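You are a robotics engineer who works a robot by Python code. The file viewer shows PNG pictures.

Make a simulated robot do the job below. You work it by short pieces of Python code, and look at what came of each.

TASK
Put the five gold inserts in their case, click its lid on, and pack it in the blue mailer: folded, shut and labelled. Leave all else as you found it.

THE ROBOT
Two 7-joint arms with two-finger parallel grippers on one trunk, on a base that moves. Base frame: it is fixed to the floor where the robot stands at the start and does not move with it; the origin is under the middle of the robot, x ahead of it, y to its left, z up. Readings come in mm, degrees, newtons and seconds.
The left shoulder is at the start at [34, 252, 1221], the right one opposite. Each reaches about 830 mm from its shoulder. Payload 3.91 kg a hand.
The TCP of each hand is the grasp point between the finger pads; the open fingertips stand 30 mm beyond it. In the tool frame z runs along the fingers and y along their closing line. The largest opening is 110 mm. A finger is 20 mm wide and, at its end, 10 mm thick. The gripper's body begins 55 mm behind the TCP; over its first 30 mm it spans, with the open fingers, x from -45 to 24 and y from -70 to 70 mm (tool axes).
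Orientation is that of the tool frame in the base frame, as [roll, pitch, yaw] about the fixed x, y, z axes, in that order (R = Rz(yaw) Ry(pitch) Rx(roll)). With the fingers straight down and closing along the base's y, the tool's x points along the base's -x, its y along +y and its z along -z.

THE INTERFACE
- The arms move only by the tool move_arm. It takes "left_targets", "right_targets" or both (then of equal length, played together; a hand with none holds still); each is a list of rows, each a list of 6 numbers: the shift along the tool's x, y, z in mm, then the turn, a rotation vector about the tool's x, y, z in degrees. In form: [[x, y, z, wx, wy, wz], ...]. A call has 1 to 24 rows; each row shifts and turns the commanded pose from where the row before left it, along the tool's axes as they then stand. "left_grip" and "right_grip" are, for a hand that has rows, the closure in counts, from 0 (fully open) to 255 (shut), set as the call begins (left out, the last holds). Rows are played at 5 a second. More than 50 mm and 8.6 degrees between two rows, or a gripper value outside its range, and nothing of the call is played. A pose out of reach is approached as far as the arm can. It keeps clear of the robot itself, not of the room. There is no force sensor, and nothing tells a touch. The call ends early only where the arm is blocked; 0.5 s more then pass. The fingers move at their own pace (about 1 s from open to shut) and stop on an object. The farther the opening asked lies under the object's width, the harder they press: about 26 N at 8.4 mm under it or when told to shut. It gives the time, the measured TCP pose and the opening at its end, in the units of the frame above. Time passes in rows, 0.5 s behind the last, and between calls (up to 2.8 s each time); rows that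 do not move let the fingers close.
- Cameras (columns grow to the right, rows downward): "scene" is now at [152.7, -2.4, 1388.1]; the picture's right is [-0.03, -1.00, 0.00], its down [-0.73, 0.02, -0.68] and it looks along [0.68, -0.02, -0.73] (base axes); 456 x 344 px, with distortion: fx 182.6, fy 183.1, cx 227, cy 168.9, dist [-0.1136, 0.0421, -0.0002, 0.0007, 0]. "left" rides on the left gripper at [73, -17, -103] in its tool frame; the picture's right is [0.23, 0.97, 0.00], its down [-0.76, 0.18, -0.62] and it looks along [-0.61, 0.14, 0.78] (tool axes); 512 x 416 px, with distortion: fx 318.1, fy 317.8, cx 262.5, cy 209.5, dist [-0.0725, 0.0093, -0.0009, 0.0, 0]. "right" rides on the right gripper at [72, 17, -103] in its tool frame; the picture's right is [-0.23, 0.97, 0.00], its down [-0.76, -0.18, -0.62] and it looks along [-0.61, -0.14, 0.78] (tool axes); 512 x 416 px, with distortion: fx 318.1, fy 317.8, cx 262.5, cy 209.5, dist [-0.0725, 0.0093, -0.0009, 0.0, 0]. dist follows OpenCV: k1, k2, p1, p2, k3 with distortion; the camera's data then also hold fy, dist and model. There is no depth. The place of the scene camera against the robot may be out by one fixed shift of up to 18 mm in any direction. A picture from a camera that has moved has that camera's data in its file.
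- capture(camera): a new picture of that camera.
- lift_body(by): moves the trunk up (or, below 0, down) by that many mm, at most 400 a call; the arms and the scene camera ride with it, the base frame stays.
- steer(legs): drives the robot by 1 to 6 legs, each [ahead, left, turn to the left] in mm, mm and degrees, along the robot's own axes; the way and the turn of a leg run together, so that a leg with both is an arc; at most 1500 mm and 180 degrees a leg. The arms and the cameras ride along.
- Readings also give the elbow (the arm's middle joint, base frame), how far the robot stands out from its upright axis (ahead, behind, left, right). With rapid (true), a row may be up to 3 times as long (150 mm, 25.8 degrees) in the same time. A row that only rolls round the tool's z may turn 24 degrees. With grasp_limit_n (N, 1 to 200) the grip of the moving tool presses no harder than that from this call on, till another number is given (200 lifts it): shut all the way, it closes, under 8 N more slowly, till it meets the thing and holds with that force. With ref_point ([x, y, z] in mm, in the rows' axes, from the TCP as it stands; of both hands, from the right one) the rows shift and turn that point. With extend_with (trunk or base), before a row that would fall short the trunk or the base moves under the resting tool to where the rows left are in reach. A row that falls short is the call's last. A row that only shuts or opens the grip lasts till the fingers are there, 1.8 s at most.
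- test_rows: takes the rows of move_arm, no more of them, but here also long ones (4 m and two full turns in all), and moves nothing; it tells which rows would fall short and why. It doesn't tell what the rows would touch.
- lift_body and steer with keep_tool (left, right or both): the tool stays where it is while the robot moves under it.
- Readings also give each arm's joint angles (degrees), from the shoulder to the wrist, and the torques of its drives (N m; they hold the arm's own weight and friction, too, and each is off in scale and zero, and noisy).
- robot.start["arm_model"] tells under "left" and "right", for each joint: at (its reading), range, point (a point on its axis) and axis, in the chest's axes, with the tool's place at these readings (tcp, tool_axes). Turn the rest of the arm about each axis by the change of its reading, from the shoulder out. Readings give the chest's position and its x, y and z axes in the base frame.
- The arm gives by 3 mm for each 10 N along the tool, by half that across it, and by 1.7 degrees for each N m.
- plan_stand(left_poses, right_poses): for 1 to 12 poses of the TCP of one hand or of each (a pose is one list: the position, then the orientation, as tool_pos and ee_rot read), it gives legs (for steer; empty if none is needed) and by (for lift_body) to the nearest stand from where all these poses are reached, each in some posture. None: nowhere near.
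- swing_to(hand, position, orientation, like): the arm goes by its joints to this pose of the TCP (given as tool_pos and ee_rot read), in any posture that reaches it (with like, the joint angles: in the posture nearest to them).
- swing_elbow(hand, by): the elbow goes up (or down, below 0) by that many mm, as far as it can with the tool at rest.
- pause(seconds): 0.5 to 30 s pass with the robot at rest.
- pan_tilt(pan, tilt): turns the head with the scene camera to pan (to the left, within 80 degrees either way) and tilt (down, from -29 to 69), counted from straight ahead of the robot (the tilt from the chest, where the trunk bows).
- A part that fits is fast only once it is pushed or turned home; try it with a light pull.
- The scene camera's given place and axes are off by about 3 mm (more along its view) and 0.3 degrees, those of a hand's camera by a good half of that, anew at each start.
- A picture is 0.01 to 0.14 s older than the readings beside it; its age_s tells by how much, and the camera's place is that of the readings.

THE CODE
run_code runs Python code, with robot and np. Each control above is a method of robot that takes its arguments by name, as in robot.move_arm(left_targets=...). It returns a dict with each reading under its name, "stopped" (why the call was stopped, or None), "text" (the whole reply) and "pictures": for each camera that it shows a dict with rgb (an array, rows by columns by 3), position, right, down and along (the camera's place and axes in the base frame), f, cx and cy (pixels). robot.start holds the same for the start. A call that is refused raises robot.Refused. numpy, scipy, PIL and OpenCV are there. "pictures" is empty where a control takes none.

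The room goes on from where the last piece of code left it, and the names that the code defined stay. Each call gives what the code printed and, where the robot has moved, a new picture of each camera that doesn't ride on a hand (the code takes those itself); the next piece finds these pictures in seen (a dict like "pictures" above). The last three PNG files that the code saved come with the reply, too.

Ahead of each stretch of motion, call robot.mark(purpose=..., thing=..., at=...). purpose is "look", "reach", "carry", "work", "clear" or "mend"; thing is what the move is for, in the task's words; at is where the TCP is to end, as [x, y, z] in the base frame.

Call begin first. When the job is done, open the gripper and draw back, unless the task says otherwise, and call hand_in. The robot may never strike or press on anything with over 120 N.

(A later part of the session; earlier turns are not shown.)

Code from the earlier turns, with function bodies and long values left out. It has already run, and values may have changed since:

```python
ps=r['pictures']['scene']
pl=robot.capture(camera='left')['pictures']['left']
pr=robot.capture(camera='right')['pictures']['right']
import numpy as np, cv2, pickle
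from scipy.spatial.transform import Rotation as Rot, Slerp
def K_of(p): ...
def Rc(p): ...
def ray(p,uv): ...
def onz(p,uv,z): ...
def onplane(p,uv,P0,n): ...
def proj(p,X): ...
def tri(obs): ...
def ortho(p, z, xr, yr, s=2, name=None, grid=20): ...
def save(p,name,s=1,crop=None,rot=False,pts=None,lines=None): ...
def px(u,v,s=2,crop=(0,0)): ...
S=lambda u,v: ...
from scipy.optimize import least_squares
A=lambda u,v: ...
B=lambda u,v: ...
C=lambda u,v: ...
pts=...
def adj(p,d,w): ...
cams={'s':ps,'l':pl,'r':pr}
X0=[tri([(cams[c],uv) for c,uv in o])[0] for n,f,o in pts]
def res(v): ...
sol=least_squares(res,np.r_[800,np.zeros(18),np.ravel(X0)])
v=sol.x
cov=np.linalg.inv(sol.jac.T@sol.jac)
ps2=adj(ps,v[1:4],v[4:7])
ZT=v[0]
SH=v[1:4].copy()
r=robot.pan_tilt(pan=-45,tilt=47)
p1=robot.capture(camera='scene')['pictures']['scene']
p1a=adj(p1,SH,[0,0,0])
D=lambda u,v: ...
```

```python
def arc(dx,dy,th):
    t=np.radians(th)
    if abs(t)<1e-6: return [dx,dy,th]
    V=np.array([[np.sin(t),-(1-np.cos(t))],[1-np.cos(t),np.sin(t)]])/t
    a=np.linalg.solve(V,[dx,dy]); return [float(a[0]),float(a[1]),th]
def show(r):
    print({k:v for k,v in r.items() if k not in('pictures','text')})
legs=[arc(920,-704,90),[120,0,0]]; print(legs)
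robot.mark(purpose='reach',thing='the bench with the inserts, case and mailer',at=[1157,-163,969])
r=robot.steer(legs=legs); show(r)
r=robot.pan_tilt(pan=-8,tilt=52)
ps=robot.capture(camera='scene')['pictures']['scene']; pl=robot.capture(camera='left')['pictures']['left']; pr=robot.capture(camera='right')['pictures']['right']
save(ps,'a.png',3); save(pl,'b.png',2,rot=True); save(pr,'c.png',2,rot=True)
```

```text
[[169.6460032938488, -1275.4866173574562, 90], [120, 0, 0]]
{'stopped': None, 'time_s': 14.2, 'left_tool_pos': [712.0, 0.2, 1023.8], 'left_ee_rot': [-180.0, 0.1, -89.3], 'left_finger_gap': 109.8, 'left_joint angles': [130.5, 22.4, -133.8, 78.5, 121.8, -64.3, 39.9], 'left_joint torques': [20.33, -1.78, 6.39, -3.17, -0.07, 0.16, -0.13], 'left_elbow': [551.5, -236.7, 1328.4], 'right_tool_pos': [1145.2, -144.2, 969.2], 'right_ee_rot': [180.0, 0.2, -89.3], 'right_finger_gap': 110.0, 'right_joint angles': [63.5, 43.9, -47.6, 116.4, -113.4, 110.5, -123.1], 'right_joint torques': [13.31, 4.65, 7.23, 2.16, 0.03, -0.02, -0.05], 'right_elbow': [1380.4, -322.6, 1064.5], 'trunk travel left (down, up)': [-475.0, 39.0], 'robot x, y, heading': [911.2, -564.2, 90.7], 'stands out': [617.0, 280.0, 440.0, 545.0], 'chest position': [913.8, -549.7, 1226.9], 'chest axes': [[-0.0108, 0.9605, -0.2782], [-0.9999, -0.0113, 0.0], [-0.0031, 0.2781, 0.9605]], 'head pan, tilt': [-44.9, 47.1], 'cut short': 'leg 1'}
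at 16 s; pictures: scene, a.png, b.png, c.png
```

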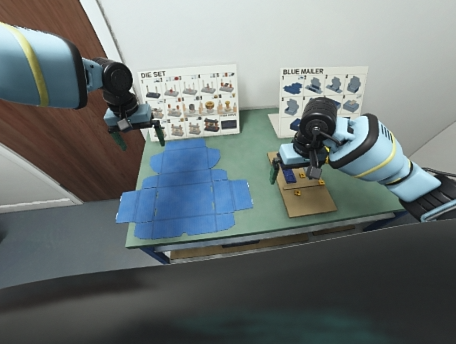

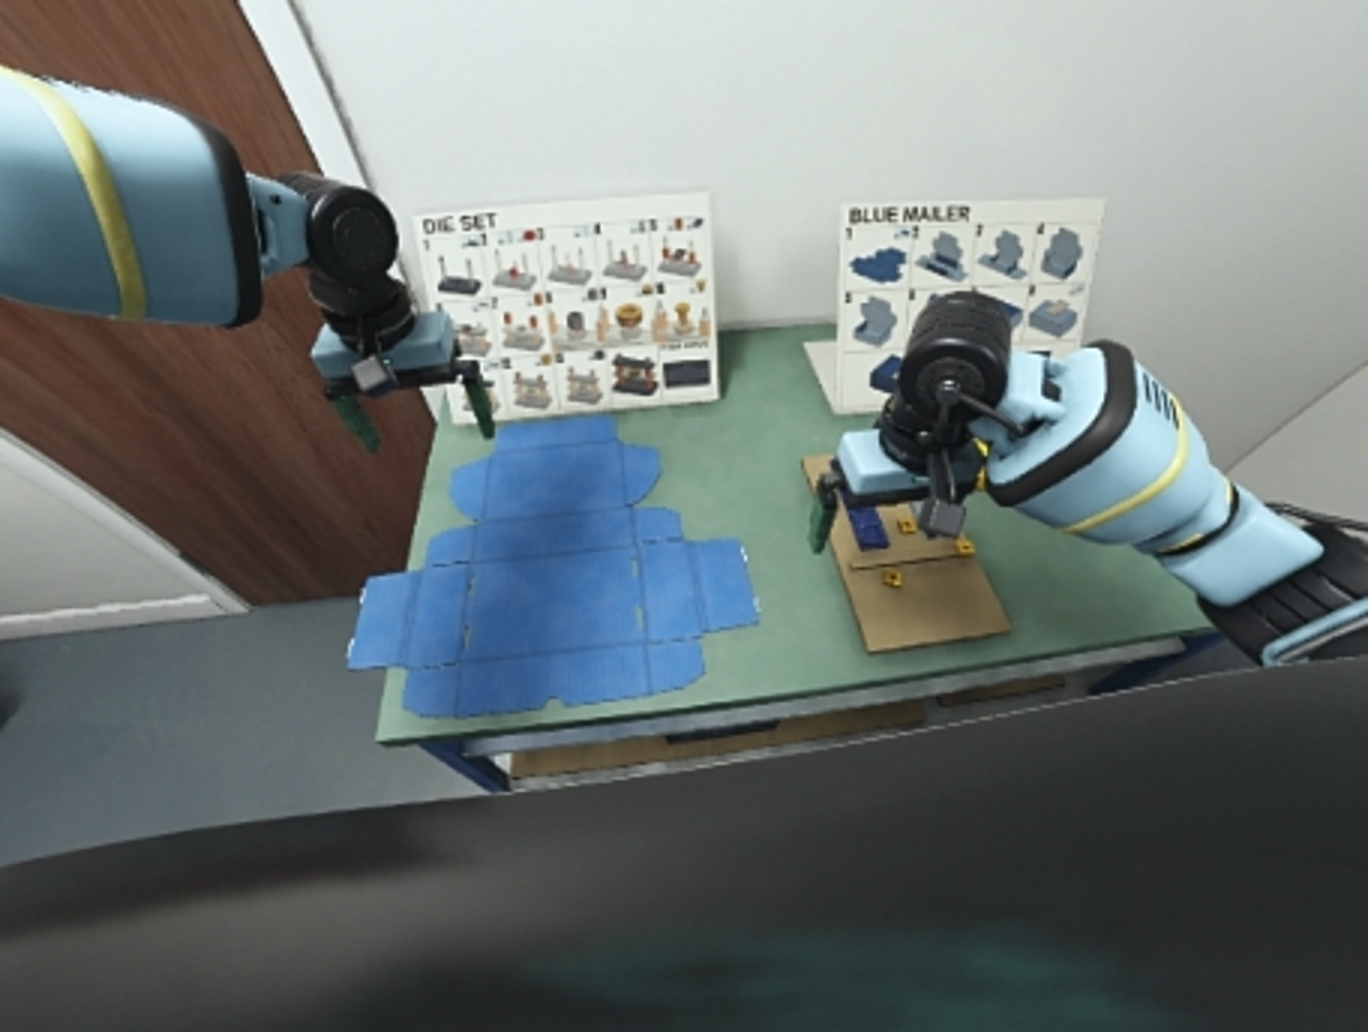

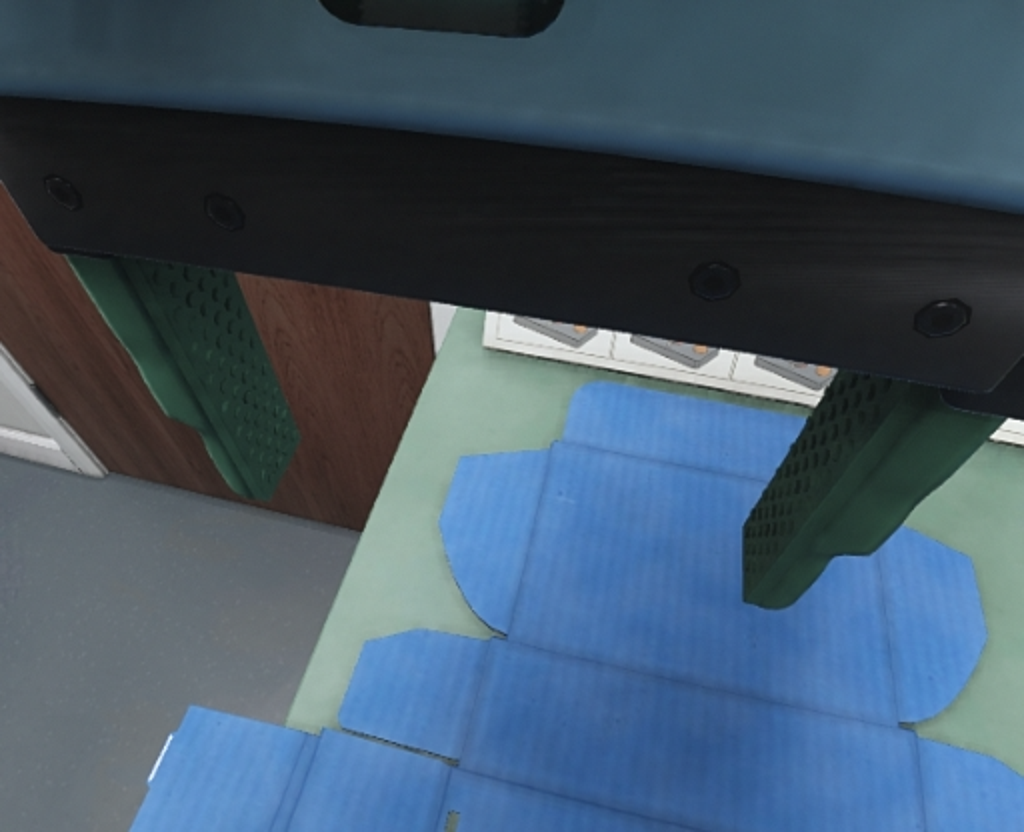

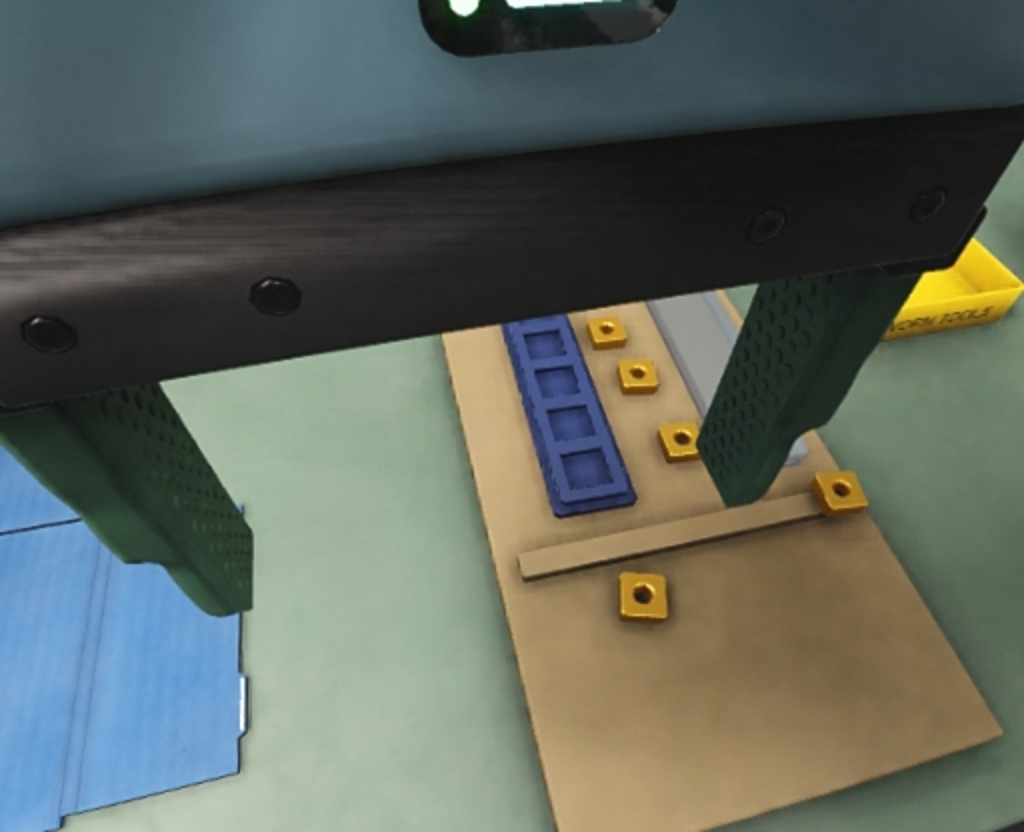

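```python
print(r['text'])
P={'s1':ps,'l1':pl,'r1':pr}
save(ps,'a.png',10,(270,58,380,145))
save(pr,'b.png',5,(60,90,300,280))
save(ps,'c.png',10,(255,140,350,225))
```

```text
time_s: 15.7
left_tool_pos: [711.1, -0.1, 1024.0]
left_ee_rot: [-180.0, 0.1, -89.3]
left_finger_gap: 109.8
left_joint angles: [130.5, 22.4, -133.8, 78.5, 121.8, -64.3, 39.9]
left_joint torques: [19.13, -2.56, 5.32, -4.14, 0.03, 0.06, 0.01]
left_elbow: [551.5, -236.7, 1328.4]
right_tool_pos: [1146.9, -141.9, 969.5]
right_ee_rot: [180.0, 0.2, -89.3]
right_finger_gap: 110.0
right_joint angles: [63.5, 43.9, -47.6, 116.4, -113.4, 110.4, -123.1]
right_joint torques: [13.22, 4.33, 7.27, 2.14, 0.05, 0.01, -0.05]
right_elbow: [1380.4, -322.6, 1064.5]
trunk travel left (down, up): [-475.0, 39.0]
robot x, y, heading: [911.2, -564.0, 90.7]
stands out: [618.0, 280.0, 440.0, 545.0]
chest position: [913.4, -547.7, 1227.2]
chest axes: [[-0.0108, 0.9603, -0.2787], [-0.9999, -0.0112, 0.0], [-0.0031, 0.2787, 0.9604]]
head pan, tilt: [-8.0, 51.9]
at 16 s; pictures: a.png, b.png, c.png
```

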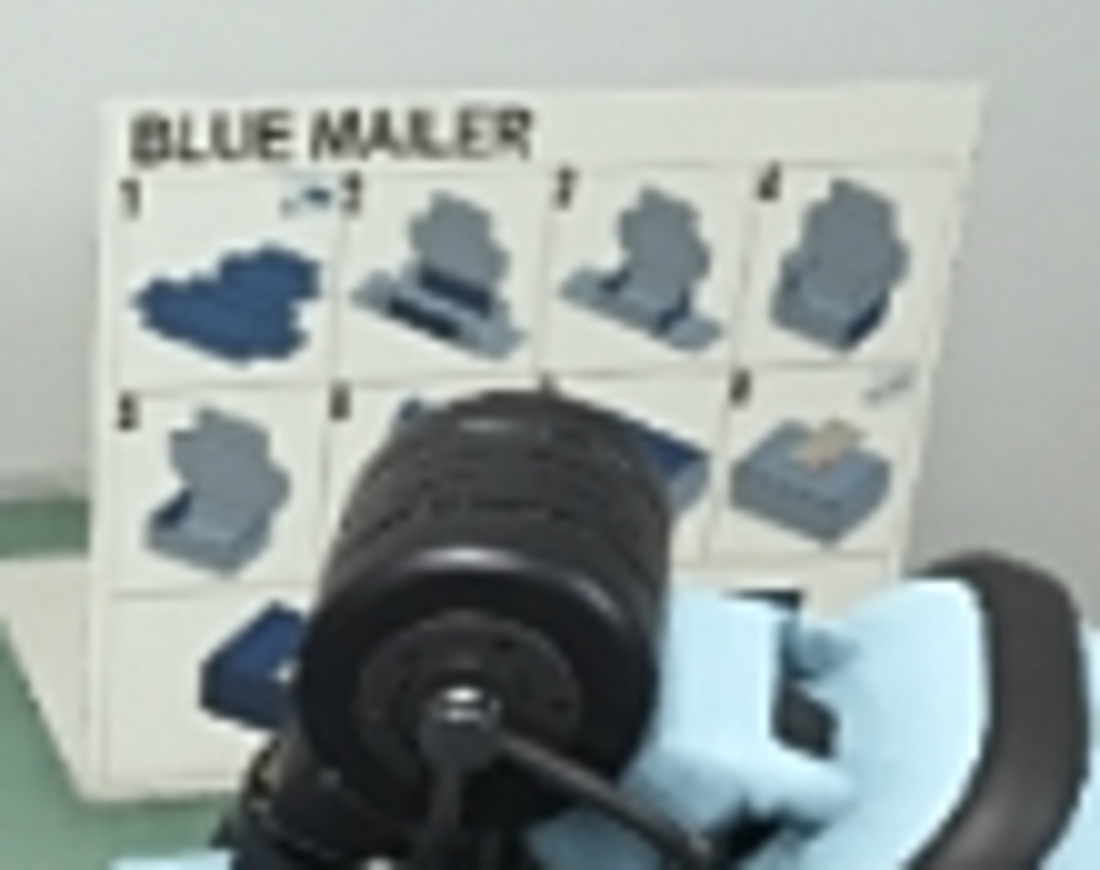

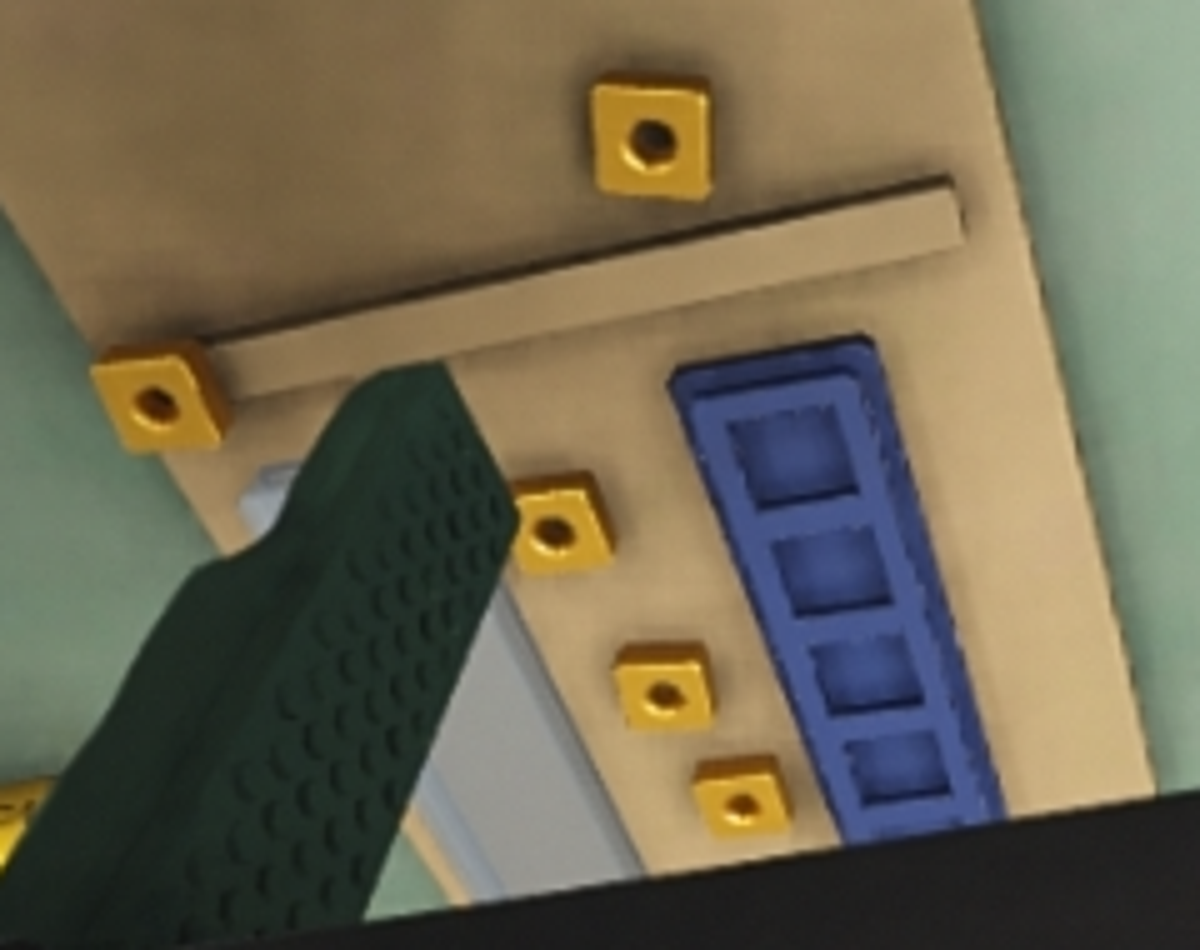

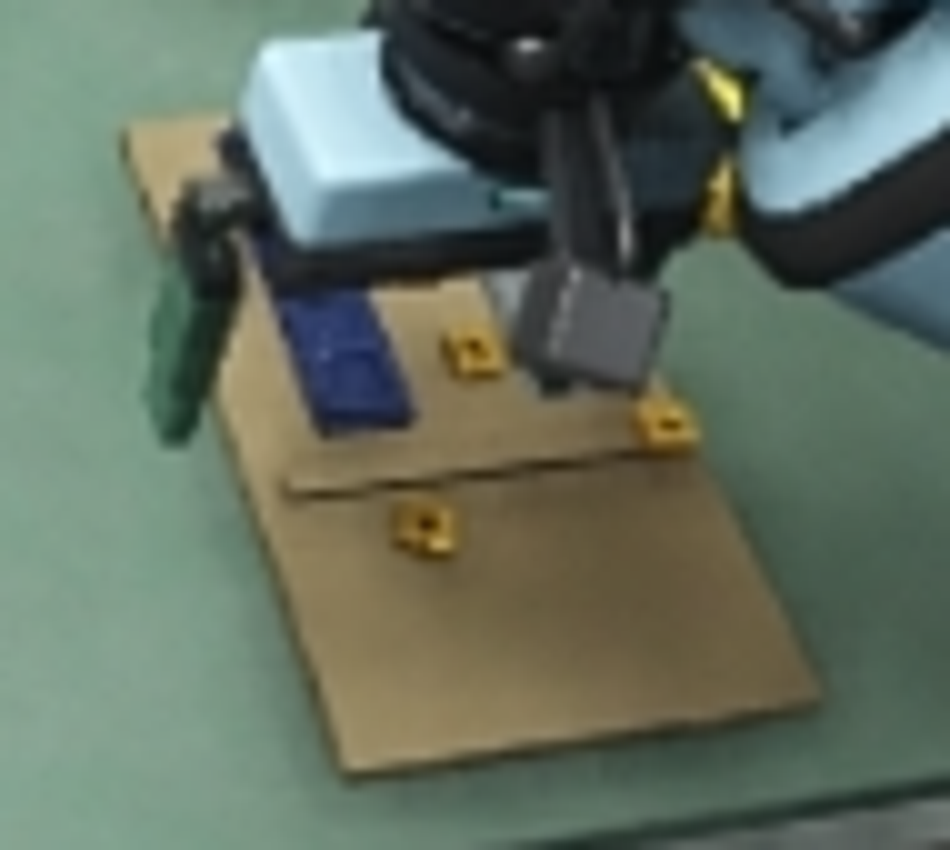

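```python
ps1=adj(ps,np.array([10.5,-3.6,5.8]),[0,0,0])
B=lambda u,v:px(u,v,5,(60,90)); C=lambda u,v:px(u,v,10,(255,140)); R2=lambda u,v:(511-px(u,v)[0],415-px(u,v)[1])
O=lambda u,v:px(u,v,10,(195,60)); O1=lambda u,v:px(u,v,10,(30,95))
for n,o in [('i1',[(pr,B(652,143)),(ps1,C(427,524)),(ps2,O(458,468)),(p1a,O1(678,380))]),
 ('i2',[(pr,B(156,403)),(ps1,C(668,423)),(ps2,O(413,390)),(p1a,O1(573,316))]),
 ('i3',[(pr,B(554,532)),(ps1,C(475,348)),(ps2,O(342,436)),(p1a,O1(522,400))]),
 ('i4',[(pr,B(664,694)),(ps2,O(274,440)),(p1a,O1(437,440))]),
 ('i5',[(pr,B(742,804)),(ps2,O(220,446)),(p1a,O1(370,470))]),
 ('bc',[(pr,R2(1003,735)),(ps1,C(822,700)),(ps2,O(568,392)),(p1a,O1(755,248))]),
 ('strip',[(pr,B(950,183)),(ps1,C(286,490))]),
 ('case',[(pr,B(873,345)),(ps1,C(322,432))]),
 ]:
    print(n,tri(o),tri(o[:2])[0])
Lr=R2
print(tri([(pl,Lr(484,347)),(ps1,px(456,424,3))]))
print(tri([(pl,Lr(190,706)),(ps1,px(369,577,3))]))
print(tri([(pr,Lr(239,772)),(ps1,px(759,624,3))]))
ortho(pr,815,(1140,1380),(-220,100),4,'a.png',grid=20)
ortho(pl,802,(540,1000),(-100,260),3,'b.png',grid=20)
ortho(ps1,802,(540,1080),(-270,260),2,'c.png',grid=20)
```

```text
i1 (array([1219.1, -126.4,  819.9]), [6.452744460305855, 12.292501435800926, 3.6379636214293734, 4.763885651910735]) [1190.2 -156.1  895.5]
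i2 (array([1326.2, -101.4,  823.8]), [5.379615286952039, 12.53954047336365, 6.9200313649190495, 3.405786861406677]) [1320.2 -103.6  836.7]
i3 (array([1266.9,  -53.7,  819.6]), [6.405552062617325, 12.278332555891293, 4.859567551795495, 4.2949305514787]) [1156.9 -180.8 1021.8]
i4 (array([1252.7,  -10.8,  821.3]), [0.28067844902782285, 2.260453988574378, 2.358835354690977]) [1253.6   -9.3  819. ]
i5 (array([1246.7,   23.7,  822.2]), [0.2259936818161014, 3.426314158050835, 3.537845926704498]) [1247.7   25.9  818.9]
bc (array([1341.1, -211.5,  812.1]), [6.065459470432302, 10.994958330906032, 4.676567884423077, 2.5886418142765675]) [1332.1 -212.   827.1]
strip (array([1156.2, -135.4,  884.9]), [1.2583174140080962, 1.2583174140079623]) [1156.2 -135.4  884.9]
case (array([1169.7, -121.5,  896.2]), [0.7087764436249849, 0.7087764436249206]) [1169.7 -121.5  896.2]
(array([635.5, 286.9, 757.1]), [9.588803877201217, 9.588803877201318])
(array([583.7, -36.7, 820.7]), [8.485018578545958, 8.485018578545859])
(array([1053.1, -163.7,  835.9]), [0.07032735689003378, 0.07032735689002706])
at 16 s; pictures: a.png, b.png, c.png
```

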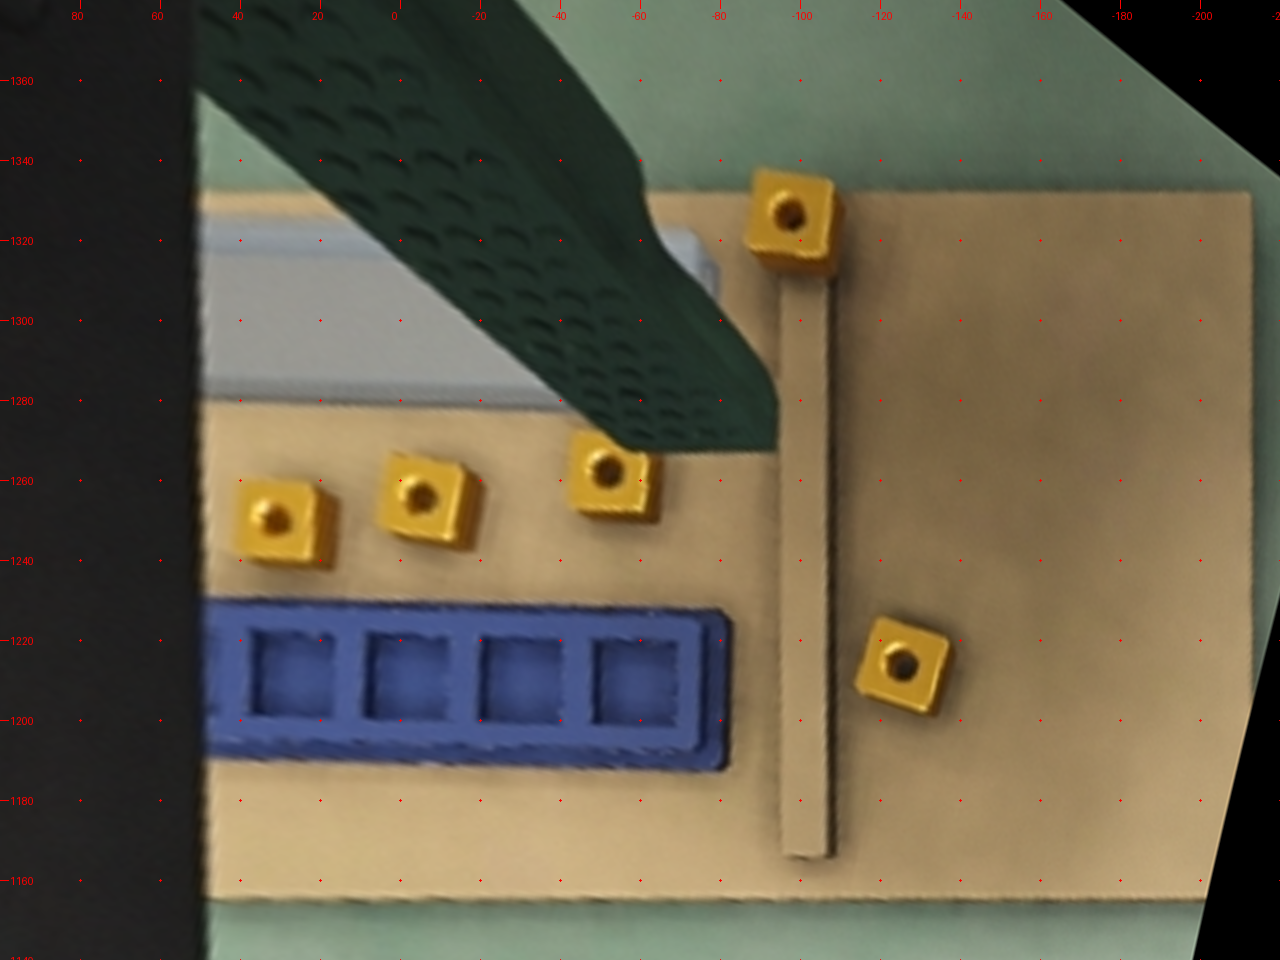

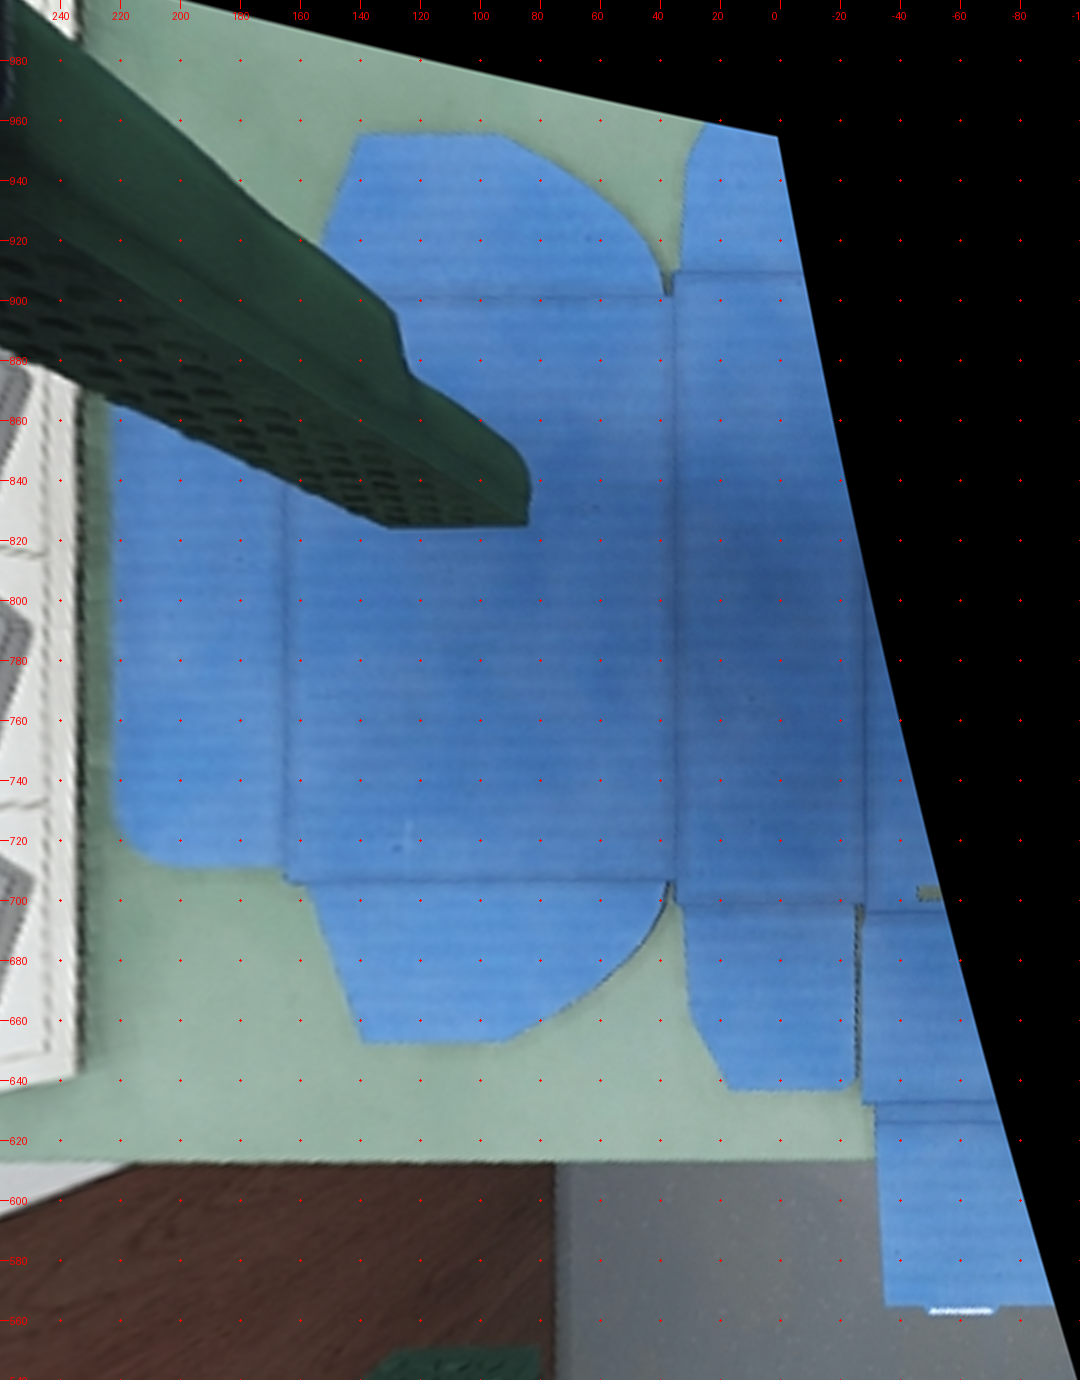

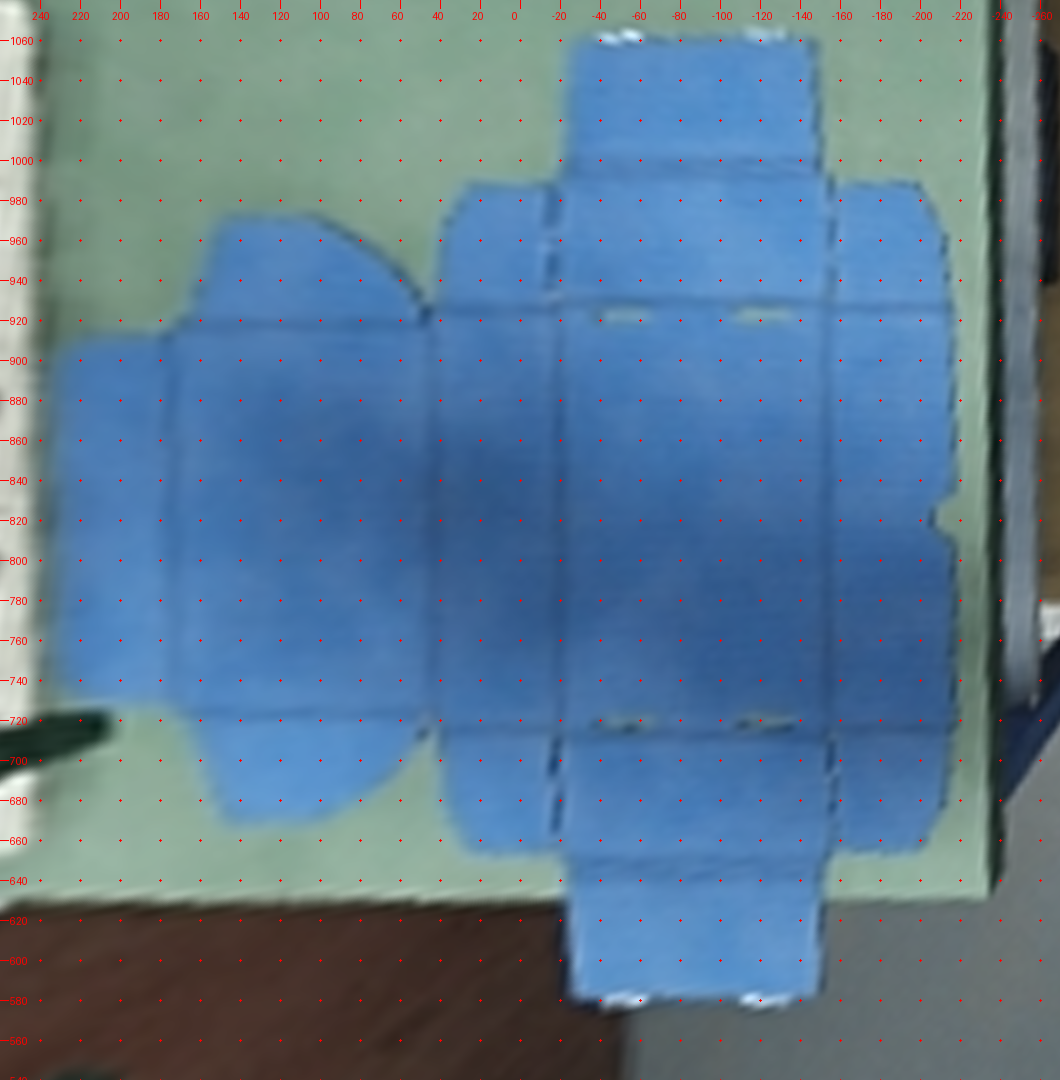

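```python
src2 = r'''
def Rrpy(rpy): return Rot.from_euler('xyz',rpy,degrees=True).as_matrix()
def rpy_of(R): return Rot.from_matrix(R).as_euler('xyz',degrees=True)
def Rax(ax,deg):
    ax=np.array(ax,float); return Rot.from_rotvec(ax/np.linalg.norm(ax)*np.radians(deg)).as_matrix()
def Rdown(yaw): return Rrpy([180,0,yaw])
def Rzy(z,y):
    z=np.array(z,float); z/=np.linalg.norm(z); y=np.array(y,float); y=y-z*(y@z); y/=np.linalg.norm(y)
    return np.c_[np.cross(y,z),y,z]
def ang(Ra,Rb): return np.degrees(np.linalg.norm(Rot.from_matrix(Ra.T@Rb).as_rotvec()))
def counts(gap): return int(round(np.clip(255*(1-gap/110.),0,255)))
def meas(r,h): return (np.array(r[h+'_tool_pos'],float),Rrpy(r[h+'_ee_rot']))
def sync(r,hands=('left','right')):
    for h in hands: CMD[h]=meas(r,h)
def to_rows(cur,poses):
    rows=[]; p,R=cur
    for q,Q in poses:
        q=np.array(q,float)
        rows.append([float(x) for x in np.r_[R.T@(q-p),np.degrees(Rot.from_matrix(R.T@Q).as_rotvec())]]); p,R=q,Q
    return rows
def lerp(a,b,t):
    w=Rot.from_matrix(a[1].T@b[1]).as_rotvec()
    return (np.array(a[0],float)*(1-t)+np.array(b[0],float)*t, a[1]@Rot.from_rotvec(w*t).as_matrix())
def path(cur,wps,step=40,astep=8):
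    # wps: (pos,R) or (pos,R,step) or (pos,R,step,astep)
    out=[]; a=cur
    for w in wps:
        s=w[2] if len(w)>2 else step; As=w[3] if len(w)>3 else astep
        b=(np.array(w[0],float),w[1])
        n=int(max(1,np.ceil(max(np.linalg.norm(b[0]-a[0])/s,ang(a[1],b[1])/As)-1e-6)))
        out+=[lerp(a,b,(i+1)/n) for i in range(n)]; a=b
    return out
def smooth(cur,poses,k=1):
    L=[cur]+list(poses)
    for _ in range(k):
        L=[L[0]]+[lerp(L[i],lerp(L[i-1],L[i+1],.5),.5) for i in range(1,len(L)-1)]+[L[-1]]
    return L[1:]
def resample(cur,poses,n):
    L=[cur]+list(poses); m=len(L)-1; out=[]
    for i in range(1,n+1):
        s=i*m/n; j=min(int(s),m-1); out.append(lerp(L[j],L[j+1],s-j))
    return out
def brief(r):
    s='t=%.1f stop=%s'%(r['time_s'],r['stopped'])
    for h in('left','right'):
        p,R=meas(r,h); s+='\n %s %s %s gap %.1f  err %s %.1fdeg q=%s tq=%s'%(h[0],p,np.array(r[h+'_ee_rot']),r[h+'_finger_gap'],p-CMD[h][0],ang(R,CMD[h][1]),np.round(r[h+'_joint angles']).astype(int),np.array(r[h+'_joint torques']))
    ex={k:v for k,v in r.items() if k not in STD}
    if ex: s+='\n '+str(ex)
    print(s)
def play(L=None,Rr=None,lg=None,rg=None,quiet=False,**kw):
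    global LAST
    if L is not None and Rr is not None and len(L)!=len(Rr):
        n=max(len(L),len(Rr)); L=resample(CMD['left'],L,n) if len(L)!=n else L; Rr=resample(CMD['right'],Rr,n) if len(Rr)!=n else Rr
    n=len(L if L is not None else Rr); nc=int(np.ceil(n/24)); sz=int(np.ceil(n/nc))
    for i in range(0,n,sz):
        a=dict(kw)
        for h,Pp,g in(('left',L,lg),('right',Rr,rg)):
            if Pp is not None:
                a[h+'_targets']=to_rows(CMD[h],Pp[i:i+sz])
                if g is not None and i==0: a[h+'_grip']=counts(g)
        r=robot.move_arm(**a); LAST=r
        for h,Pp in(('left',L),('right',Rr)):
            if Pp is not None: q=Pp[i:i+sz][-1]; CMD[h]=(np.array(q[0],float),q[1])
        if r['stopped'] or any(k not in STD for k in r):
            print('!!!',r['stopped'],{k:v for k,v in r.items() if k not in STD})
            if r['stopped']: brief(r); raise RuntimeError('stopped')
    if not quiet: brief(r)
    return r
def go(h,wps,g=None,step=40,sm=0,**kw):
    Pp=smooth(CMD[h],path(CMD[h],wps,step),sm)
    return play(L=Pp,lg=g,**kw) if h=='left' else play(Rr=Pp,rg=g,**kw)
def grip(h,g,**kw):
    return play(L=[CMD[h]],lg=g,**kw) if h=='left' else play(Rr=[CMD[h]],rg=g,**kw)
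def test(L=None,Rr=None):
    a={}
    for h,Pp in(('left',L),('right',Rr)):
        if Pp is not None: a[h+'_targets']=to_rows(CMD[h],Pp)
    r=robot.test_rows(**a); print(r['text']); return r
def cap(c,name=None):
    p=robot.capture(camera=c)['pictures'][c]
    if c=='scene': p=adj(p,SH,[0,0,0])
    if name: P[name]=p
    return p
'''
open('h2.py','w').write(src2); exec(src2)
STD=set(r.keys()); CMD={}; sync(r); LAST=r
P['s1']=adj(P['s1'],SH,[0,0,0]); P['s0']=ps2; P['s0b']=p1a
wp=[([1213,-126,900],Rdown(-104.5))]
test(Rr=wp+[([1213,-126,845],Rdown(-104.5)),([1247,24,845],Rdown(-180)),([1210,54,850],Rdown(-91))])
robot.mark(purpose='reach',thing='gold insert',at=[1213,-126,900])
go('right',wp,g=34,step=25)
pr=cap('right','r2'); save(pr,'a.png',2,rot=True); ortho(pr,818,(1140,1380),(-220,100),4,'b.png',grid=20)
```

```text
every row is in reach
!!! None {"right joints allow a turn about the tool's z of": [300.0, -50.0]}
t=16.9 stop=None
 l [ 711.    -0.1 1024. ] [-180.     0.1  -89.3] gap 109.8  err [-0.1  0.   0. ] 0.0deg q=[ 131   22 -134   79  122  -64   40] tq=[20.2 -2.8  5.2 -3.8 -0.   0.  -0.1]
 r [1212.6 -127.8  900.3] [-179.8   -0.3 -104.5] gap 34.1  err [-0.4 -1.8  0.3] 0.4deg q=[  61   53  -54  108 -115   95 -119] tq=[12.2  7.   7.7  2.3 -0.  -0.1 -0.1]
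 {"right joints allow a turn about the tool's z of": [300.0, -50.0]}
at 17 s; pictures: scene, a.png, b.png
```

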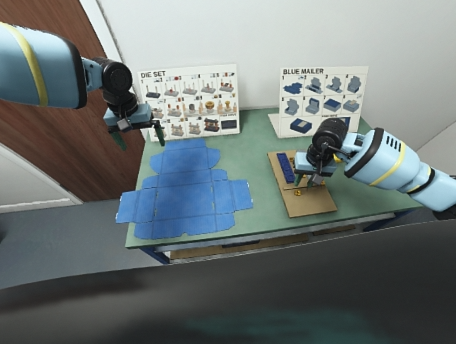

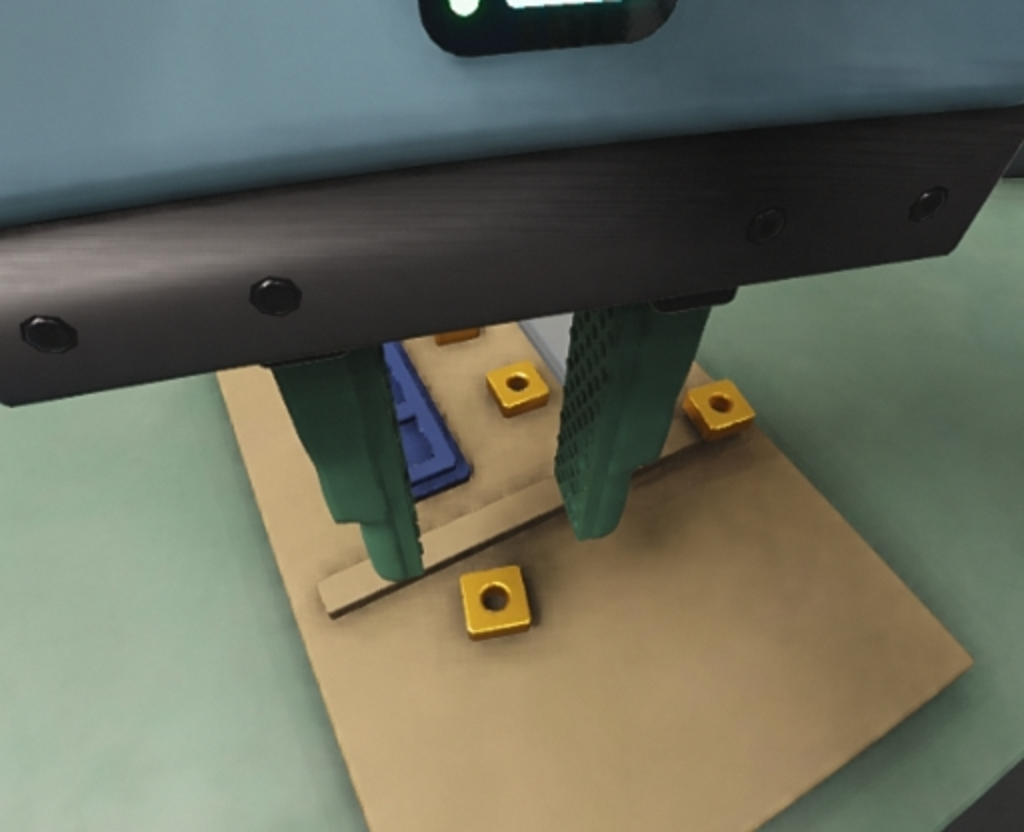

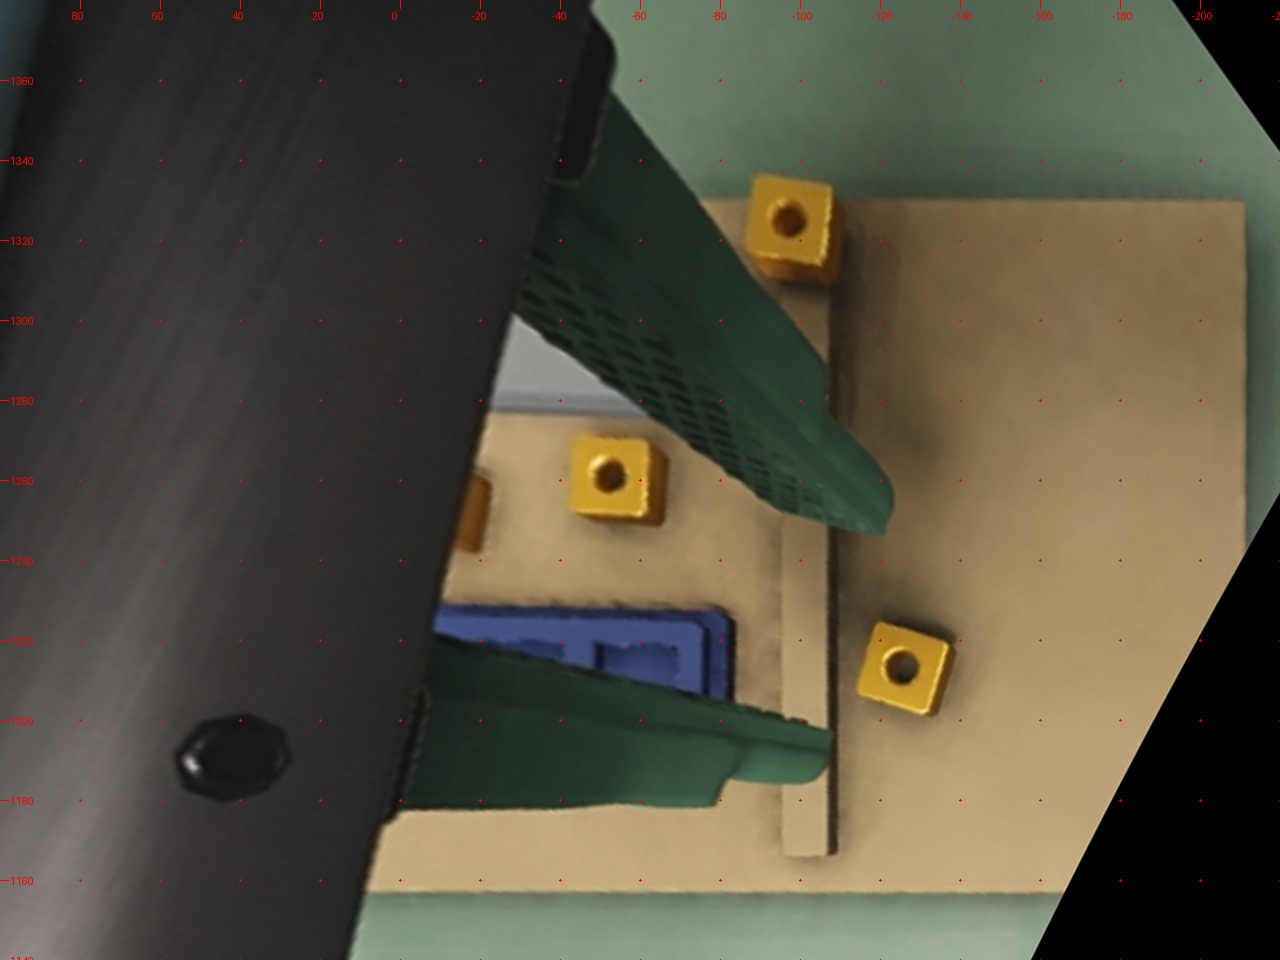

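```python
STD|={"right joints allow a turn about the tool's z of","left joints allow a turn about the tool's z of"}
s=cap('scene','s2'); save(s,'a.png',10,(270,58,380,145))
save(P['r2'],'b.png',5,(120,80,370,250))
ortho(P['r1'],819,(1190,1345),(-145,50),6,'c.png',grid=10)
```

```text
at 17 s; pictures: a.png, b.png, c.png
```

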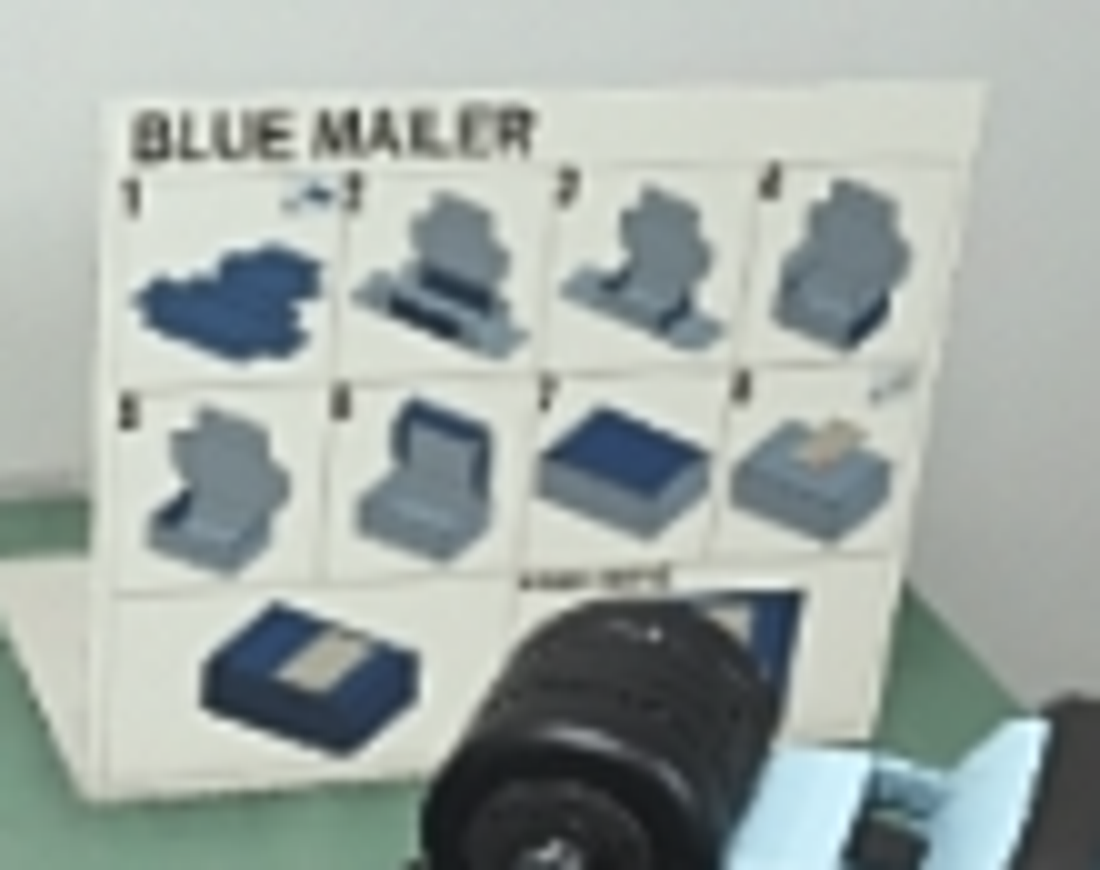

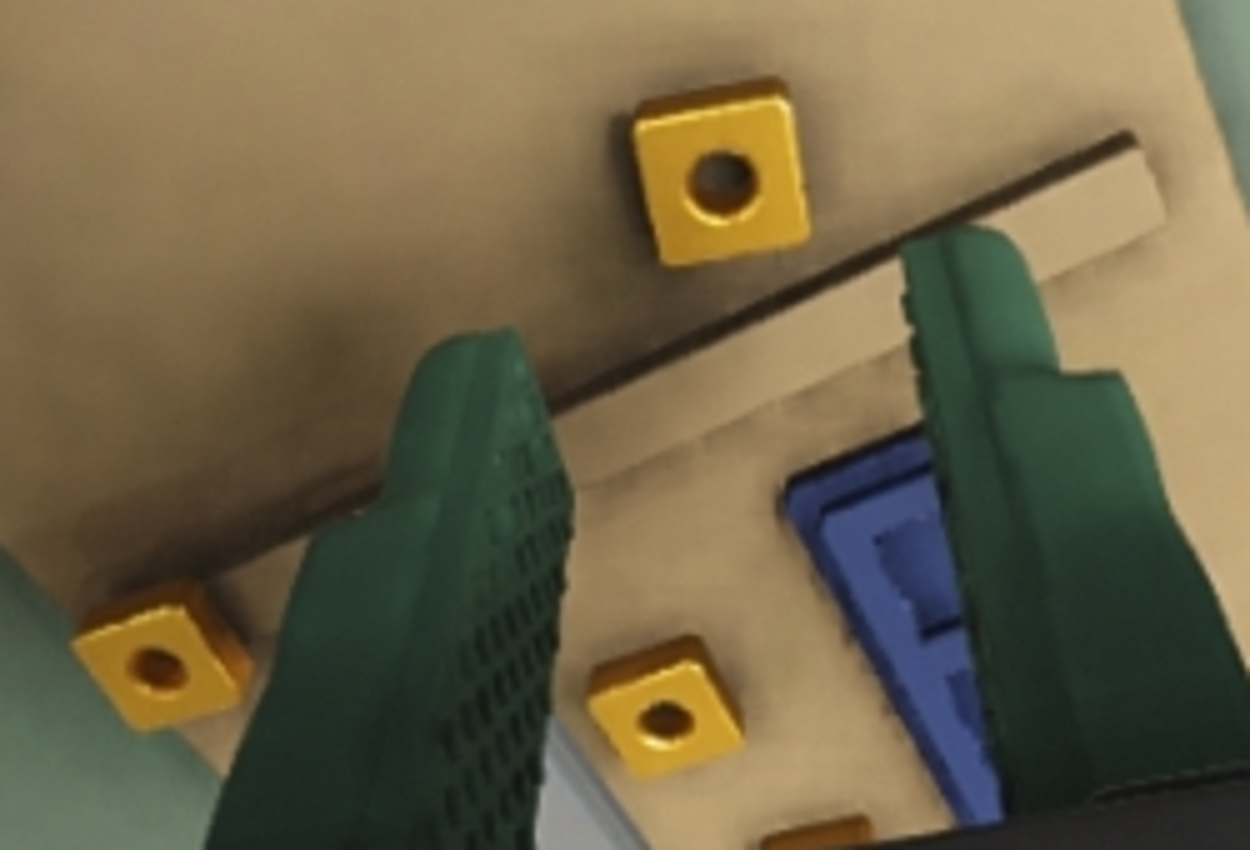

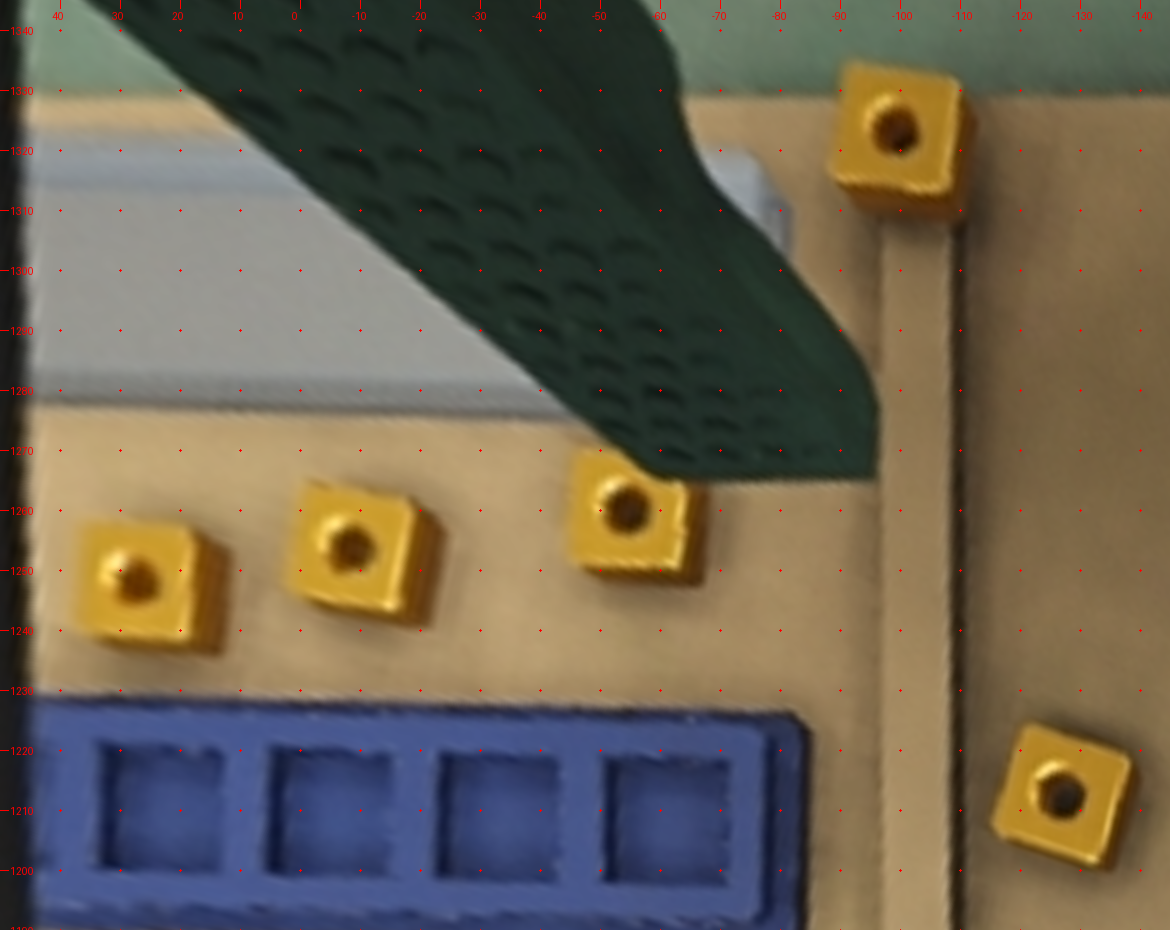

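```python
B2=lambda u,v:px(u,v,5,(120,80))
np.set_printoptions(precision=2)
r1pose=(np.array([1146.9,-141.9,969.5]),Rrpy([180,.2,-89.3])); r2pose=meas(LAST,'right')
def campose(p,tp): return tp[1].T@(np.array(p['position'])-tp[0]), tp[1].T@Rc(p).T
print(campose(P['r1'],r1pose)); print(campose(P['r2'],r2pose))
for nm,tp,g,obs in(('r1',r1pose,110,[((10,-1),B(443,362)),((-10,-1),B(518,515)),((10,1),R2(252,609)),((-10,1),R2(252,535))]),('r2',r2pose,34.1,[((10,-1),B2(513,328)),((-10,-1),B2(573,495)),((10,1),B2(900,243))])):
    for (x,sy),uv in obs:
        X=onplane(P[nm],uv,tp[0]+30*tp[1][:,2],tp[1][:,2]); print(nm,x,sy*g/2,tp[1].T@(X-tp[0]))
pts2=[('i1',B(650,143),B2(722,184)),('i1a',B(592,85),B2(634,120)),('i1b',B(711,91),B2(790,92)),('i1c',B(711,202),B2(812,243)),('i1d',B(597,192),B2(665,268)),
('i2',B(156,405),B2(158,668)),('i2a',B(92,367),B2(72,641)),('i2d',B(130,452),B2(138,732)),('i2c',B(222,448),B2(243,702)),
('i3',B(554,534),B2(666,722)),('i3c',B(614,565),B2(745,744)),
('st1',B(951,184),B2(1140,146)),('st2',B(965,243),B2(1167,221)),('st0',B(948,173),B2(1130,129)),
('bc',R2(1003,735),R2(973,661)),('pk',B(726,421),B2(874,538)),('blk',B(692,403),B2(820,515)),('fl',B(669,380),B2(783,492))]
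def res(v):
    a=adj(P['r1'],v[0:3],v[3:6]); b=adj(P['r2'],v[6:9],v[9:12]); r=list(v[0:3]/1)+list(v[3:6]/.15)+list(v[6:9]/1)+list(v[9:12]/.15)
    for i,(n,u1,u2) in enumerate(pts2):
        X=v[12+3*i:15+3*i]; r+=list((proj(a,X)[0]-u1)/.3)+list((proj(b,X)[0]-u2)/.3)
    return np.array(r)
sol=least_squares(res,np.r_[np.zeros(12),np.ravel([tri([(P['r1'],a),(P['r2'],b)])[0] for n,a,b in pts2])]); v=sol.x; print(v[:12],sol.cost)
for i,p_ in enumerate(pts2): print(p_[0],v[12+3*i:15+3*i])
```

```text
(array([  73.24,   16.8 , -103.76]), array([[-0.23, -0.76, -0.6 ],
       [ 0.97, -0.18, -0.14],
       [ 0.  , -0.62,  0.78]]))
(array([  71.31,   16.45, -104.09]), array([[-0.23, -0.76, -0.61],
       [ 0.97, -0.18, -0.14],
       [-0.  , -0.62,  0.78]]))
r1 10 -55.0 [ 11.44 -54.5   30.  ]
r1 -10 -55.0 [ -7.12 -54.83  30.  ]
r1 10 55.0 [11.52 57.5  30.  ]
r1 -10 55.0 [-6.91 57.46 30.  ]
r2 10 -17.05 [  8.75 -17.32  30.  ]
r2 -10 -17.05 [-10.33 -17.06  30.  ]
r2 10 17.05 [ 8.92 19.13 30.  ]
[ 0.08  0.58  0.24 -0.03 -0.01 -0.02 -0.08 -0.58 -0.24  0.04  0.    0.03] 8.12926487149123
i1 [1212.51 -127.12  821.19]
i1a [1217.55 -139.43  823.37]
i1b [1200.92 -131.9   816.67]
i1c [1206.54 -114.31  819.19]
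i1d [1222.58 -122.66  826.04]
i2 [1318.32 -102.14  825.97]
i2a [1319.57 -115.53  833.99]
i2d [1326.69  -95.41  828.93]
i2c [1315.68  -87.61  819.74]
i3 [1259.79  -54.69  820.37]
i3c [1251.86  -43.51  818.4 ]
st1 [1166.02 -107.19  817.6 ]
st2 [1166.15  -96.46  817.96]
st0 [1166.28 -108.62  815.39]
bc [1339.68 -212.26  804.87]
pk [1216.43  -74.61  825.27]
blk [1223.32  -76.52  818.15]
fl [1227.02  -80.52  815.04]
at 17 s; pictures: none, as the robot has not moved
```

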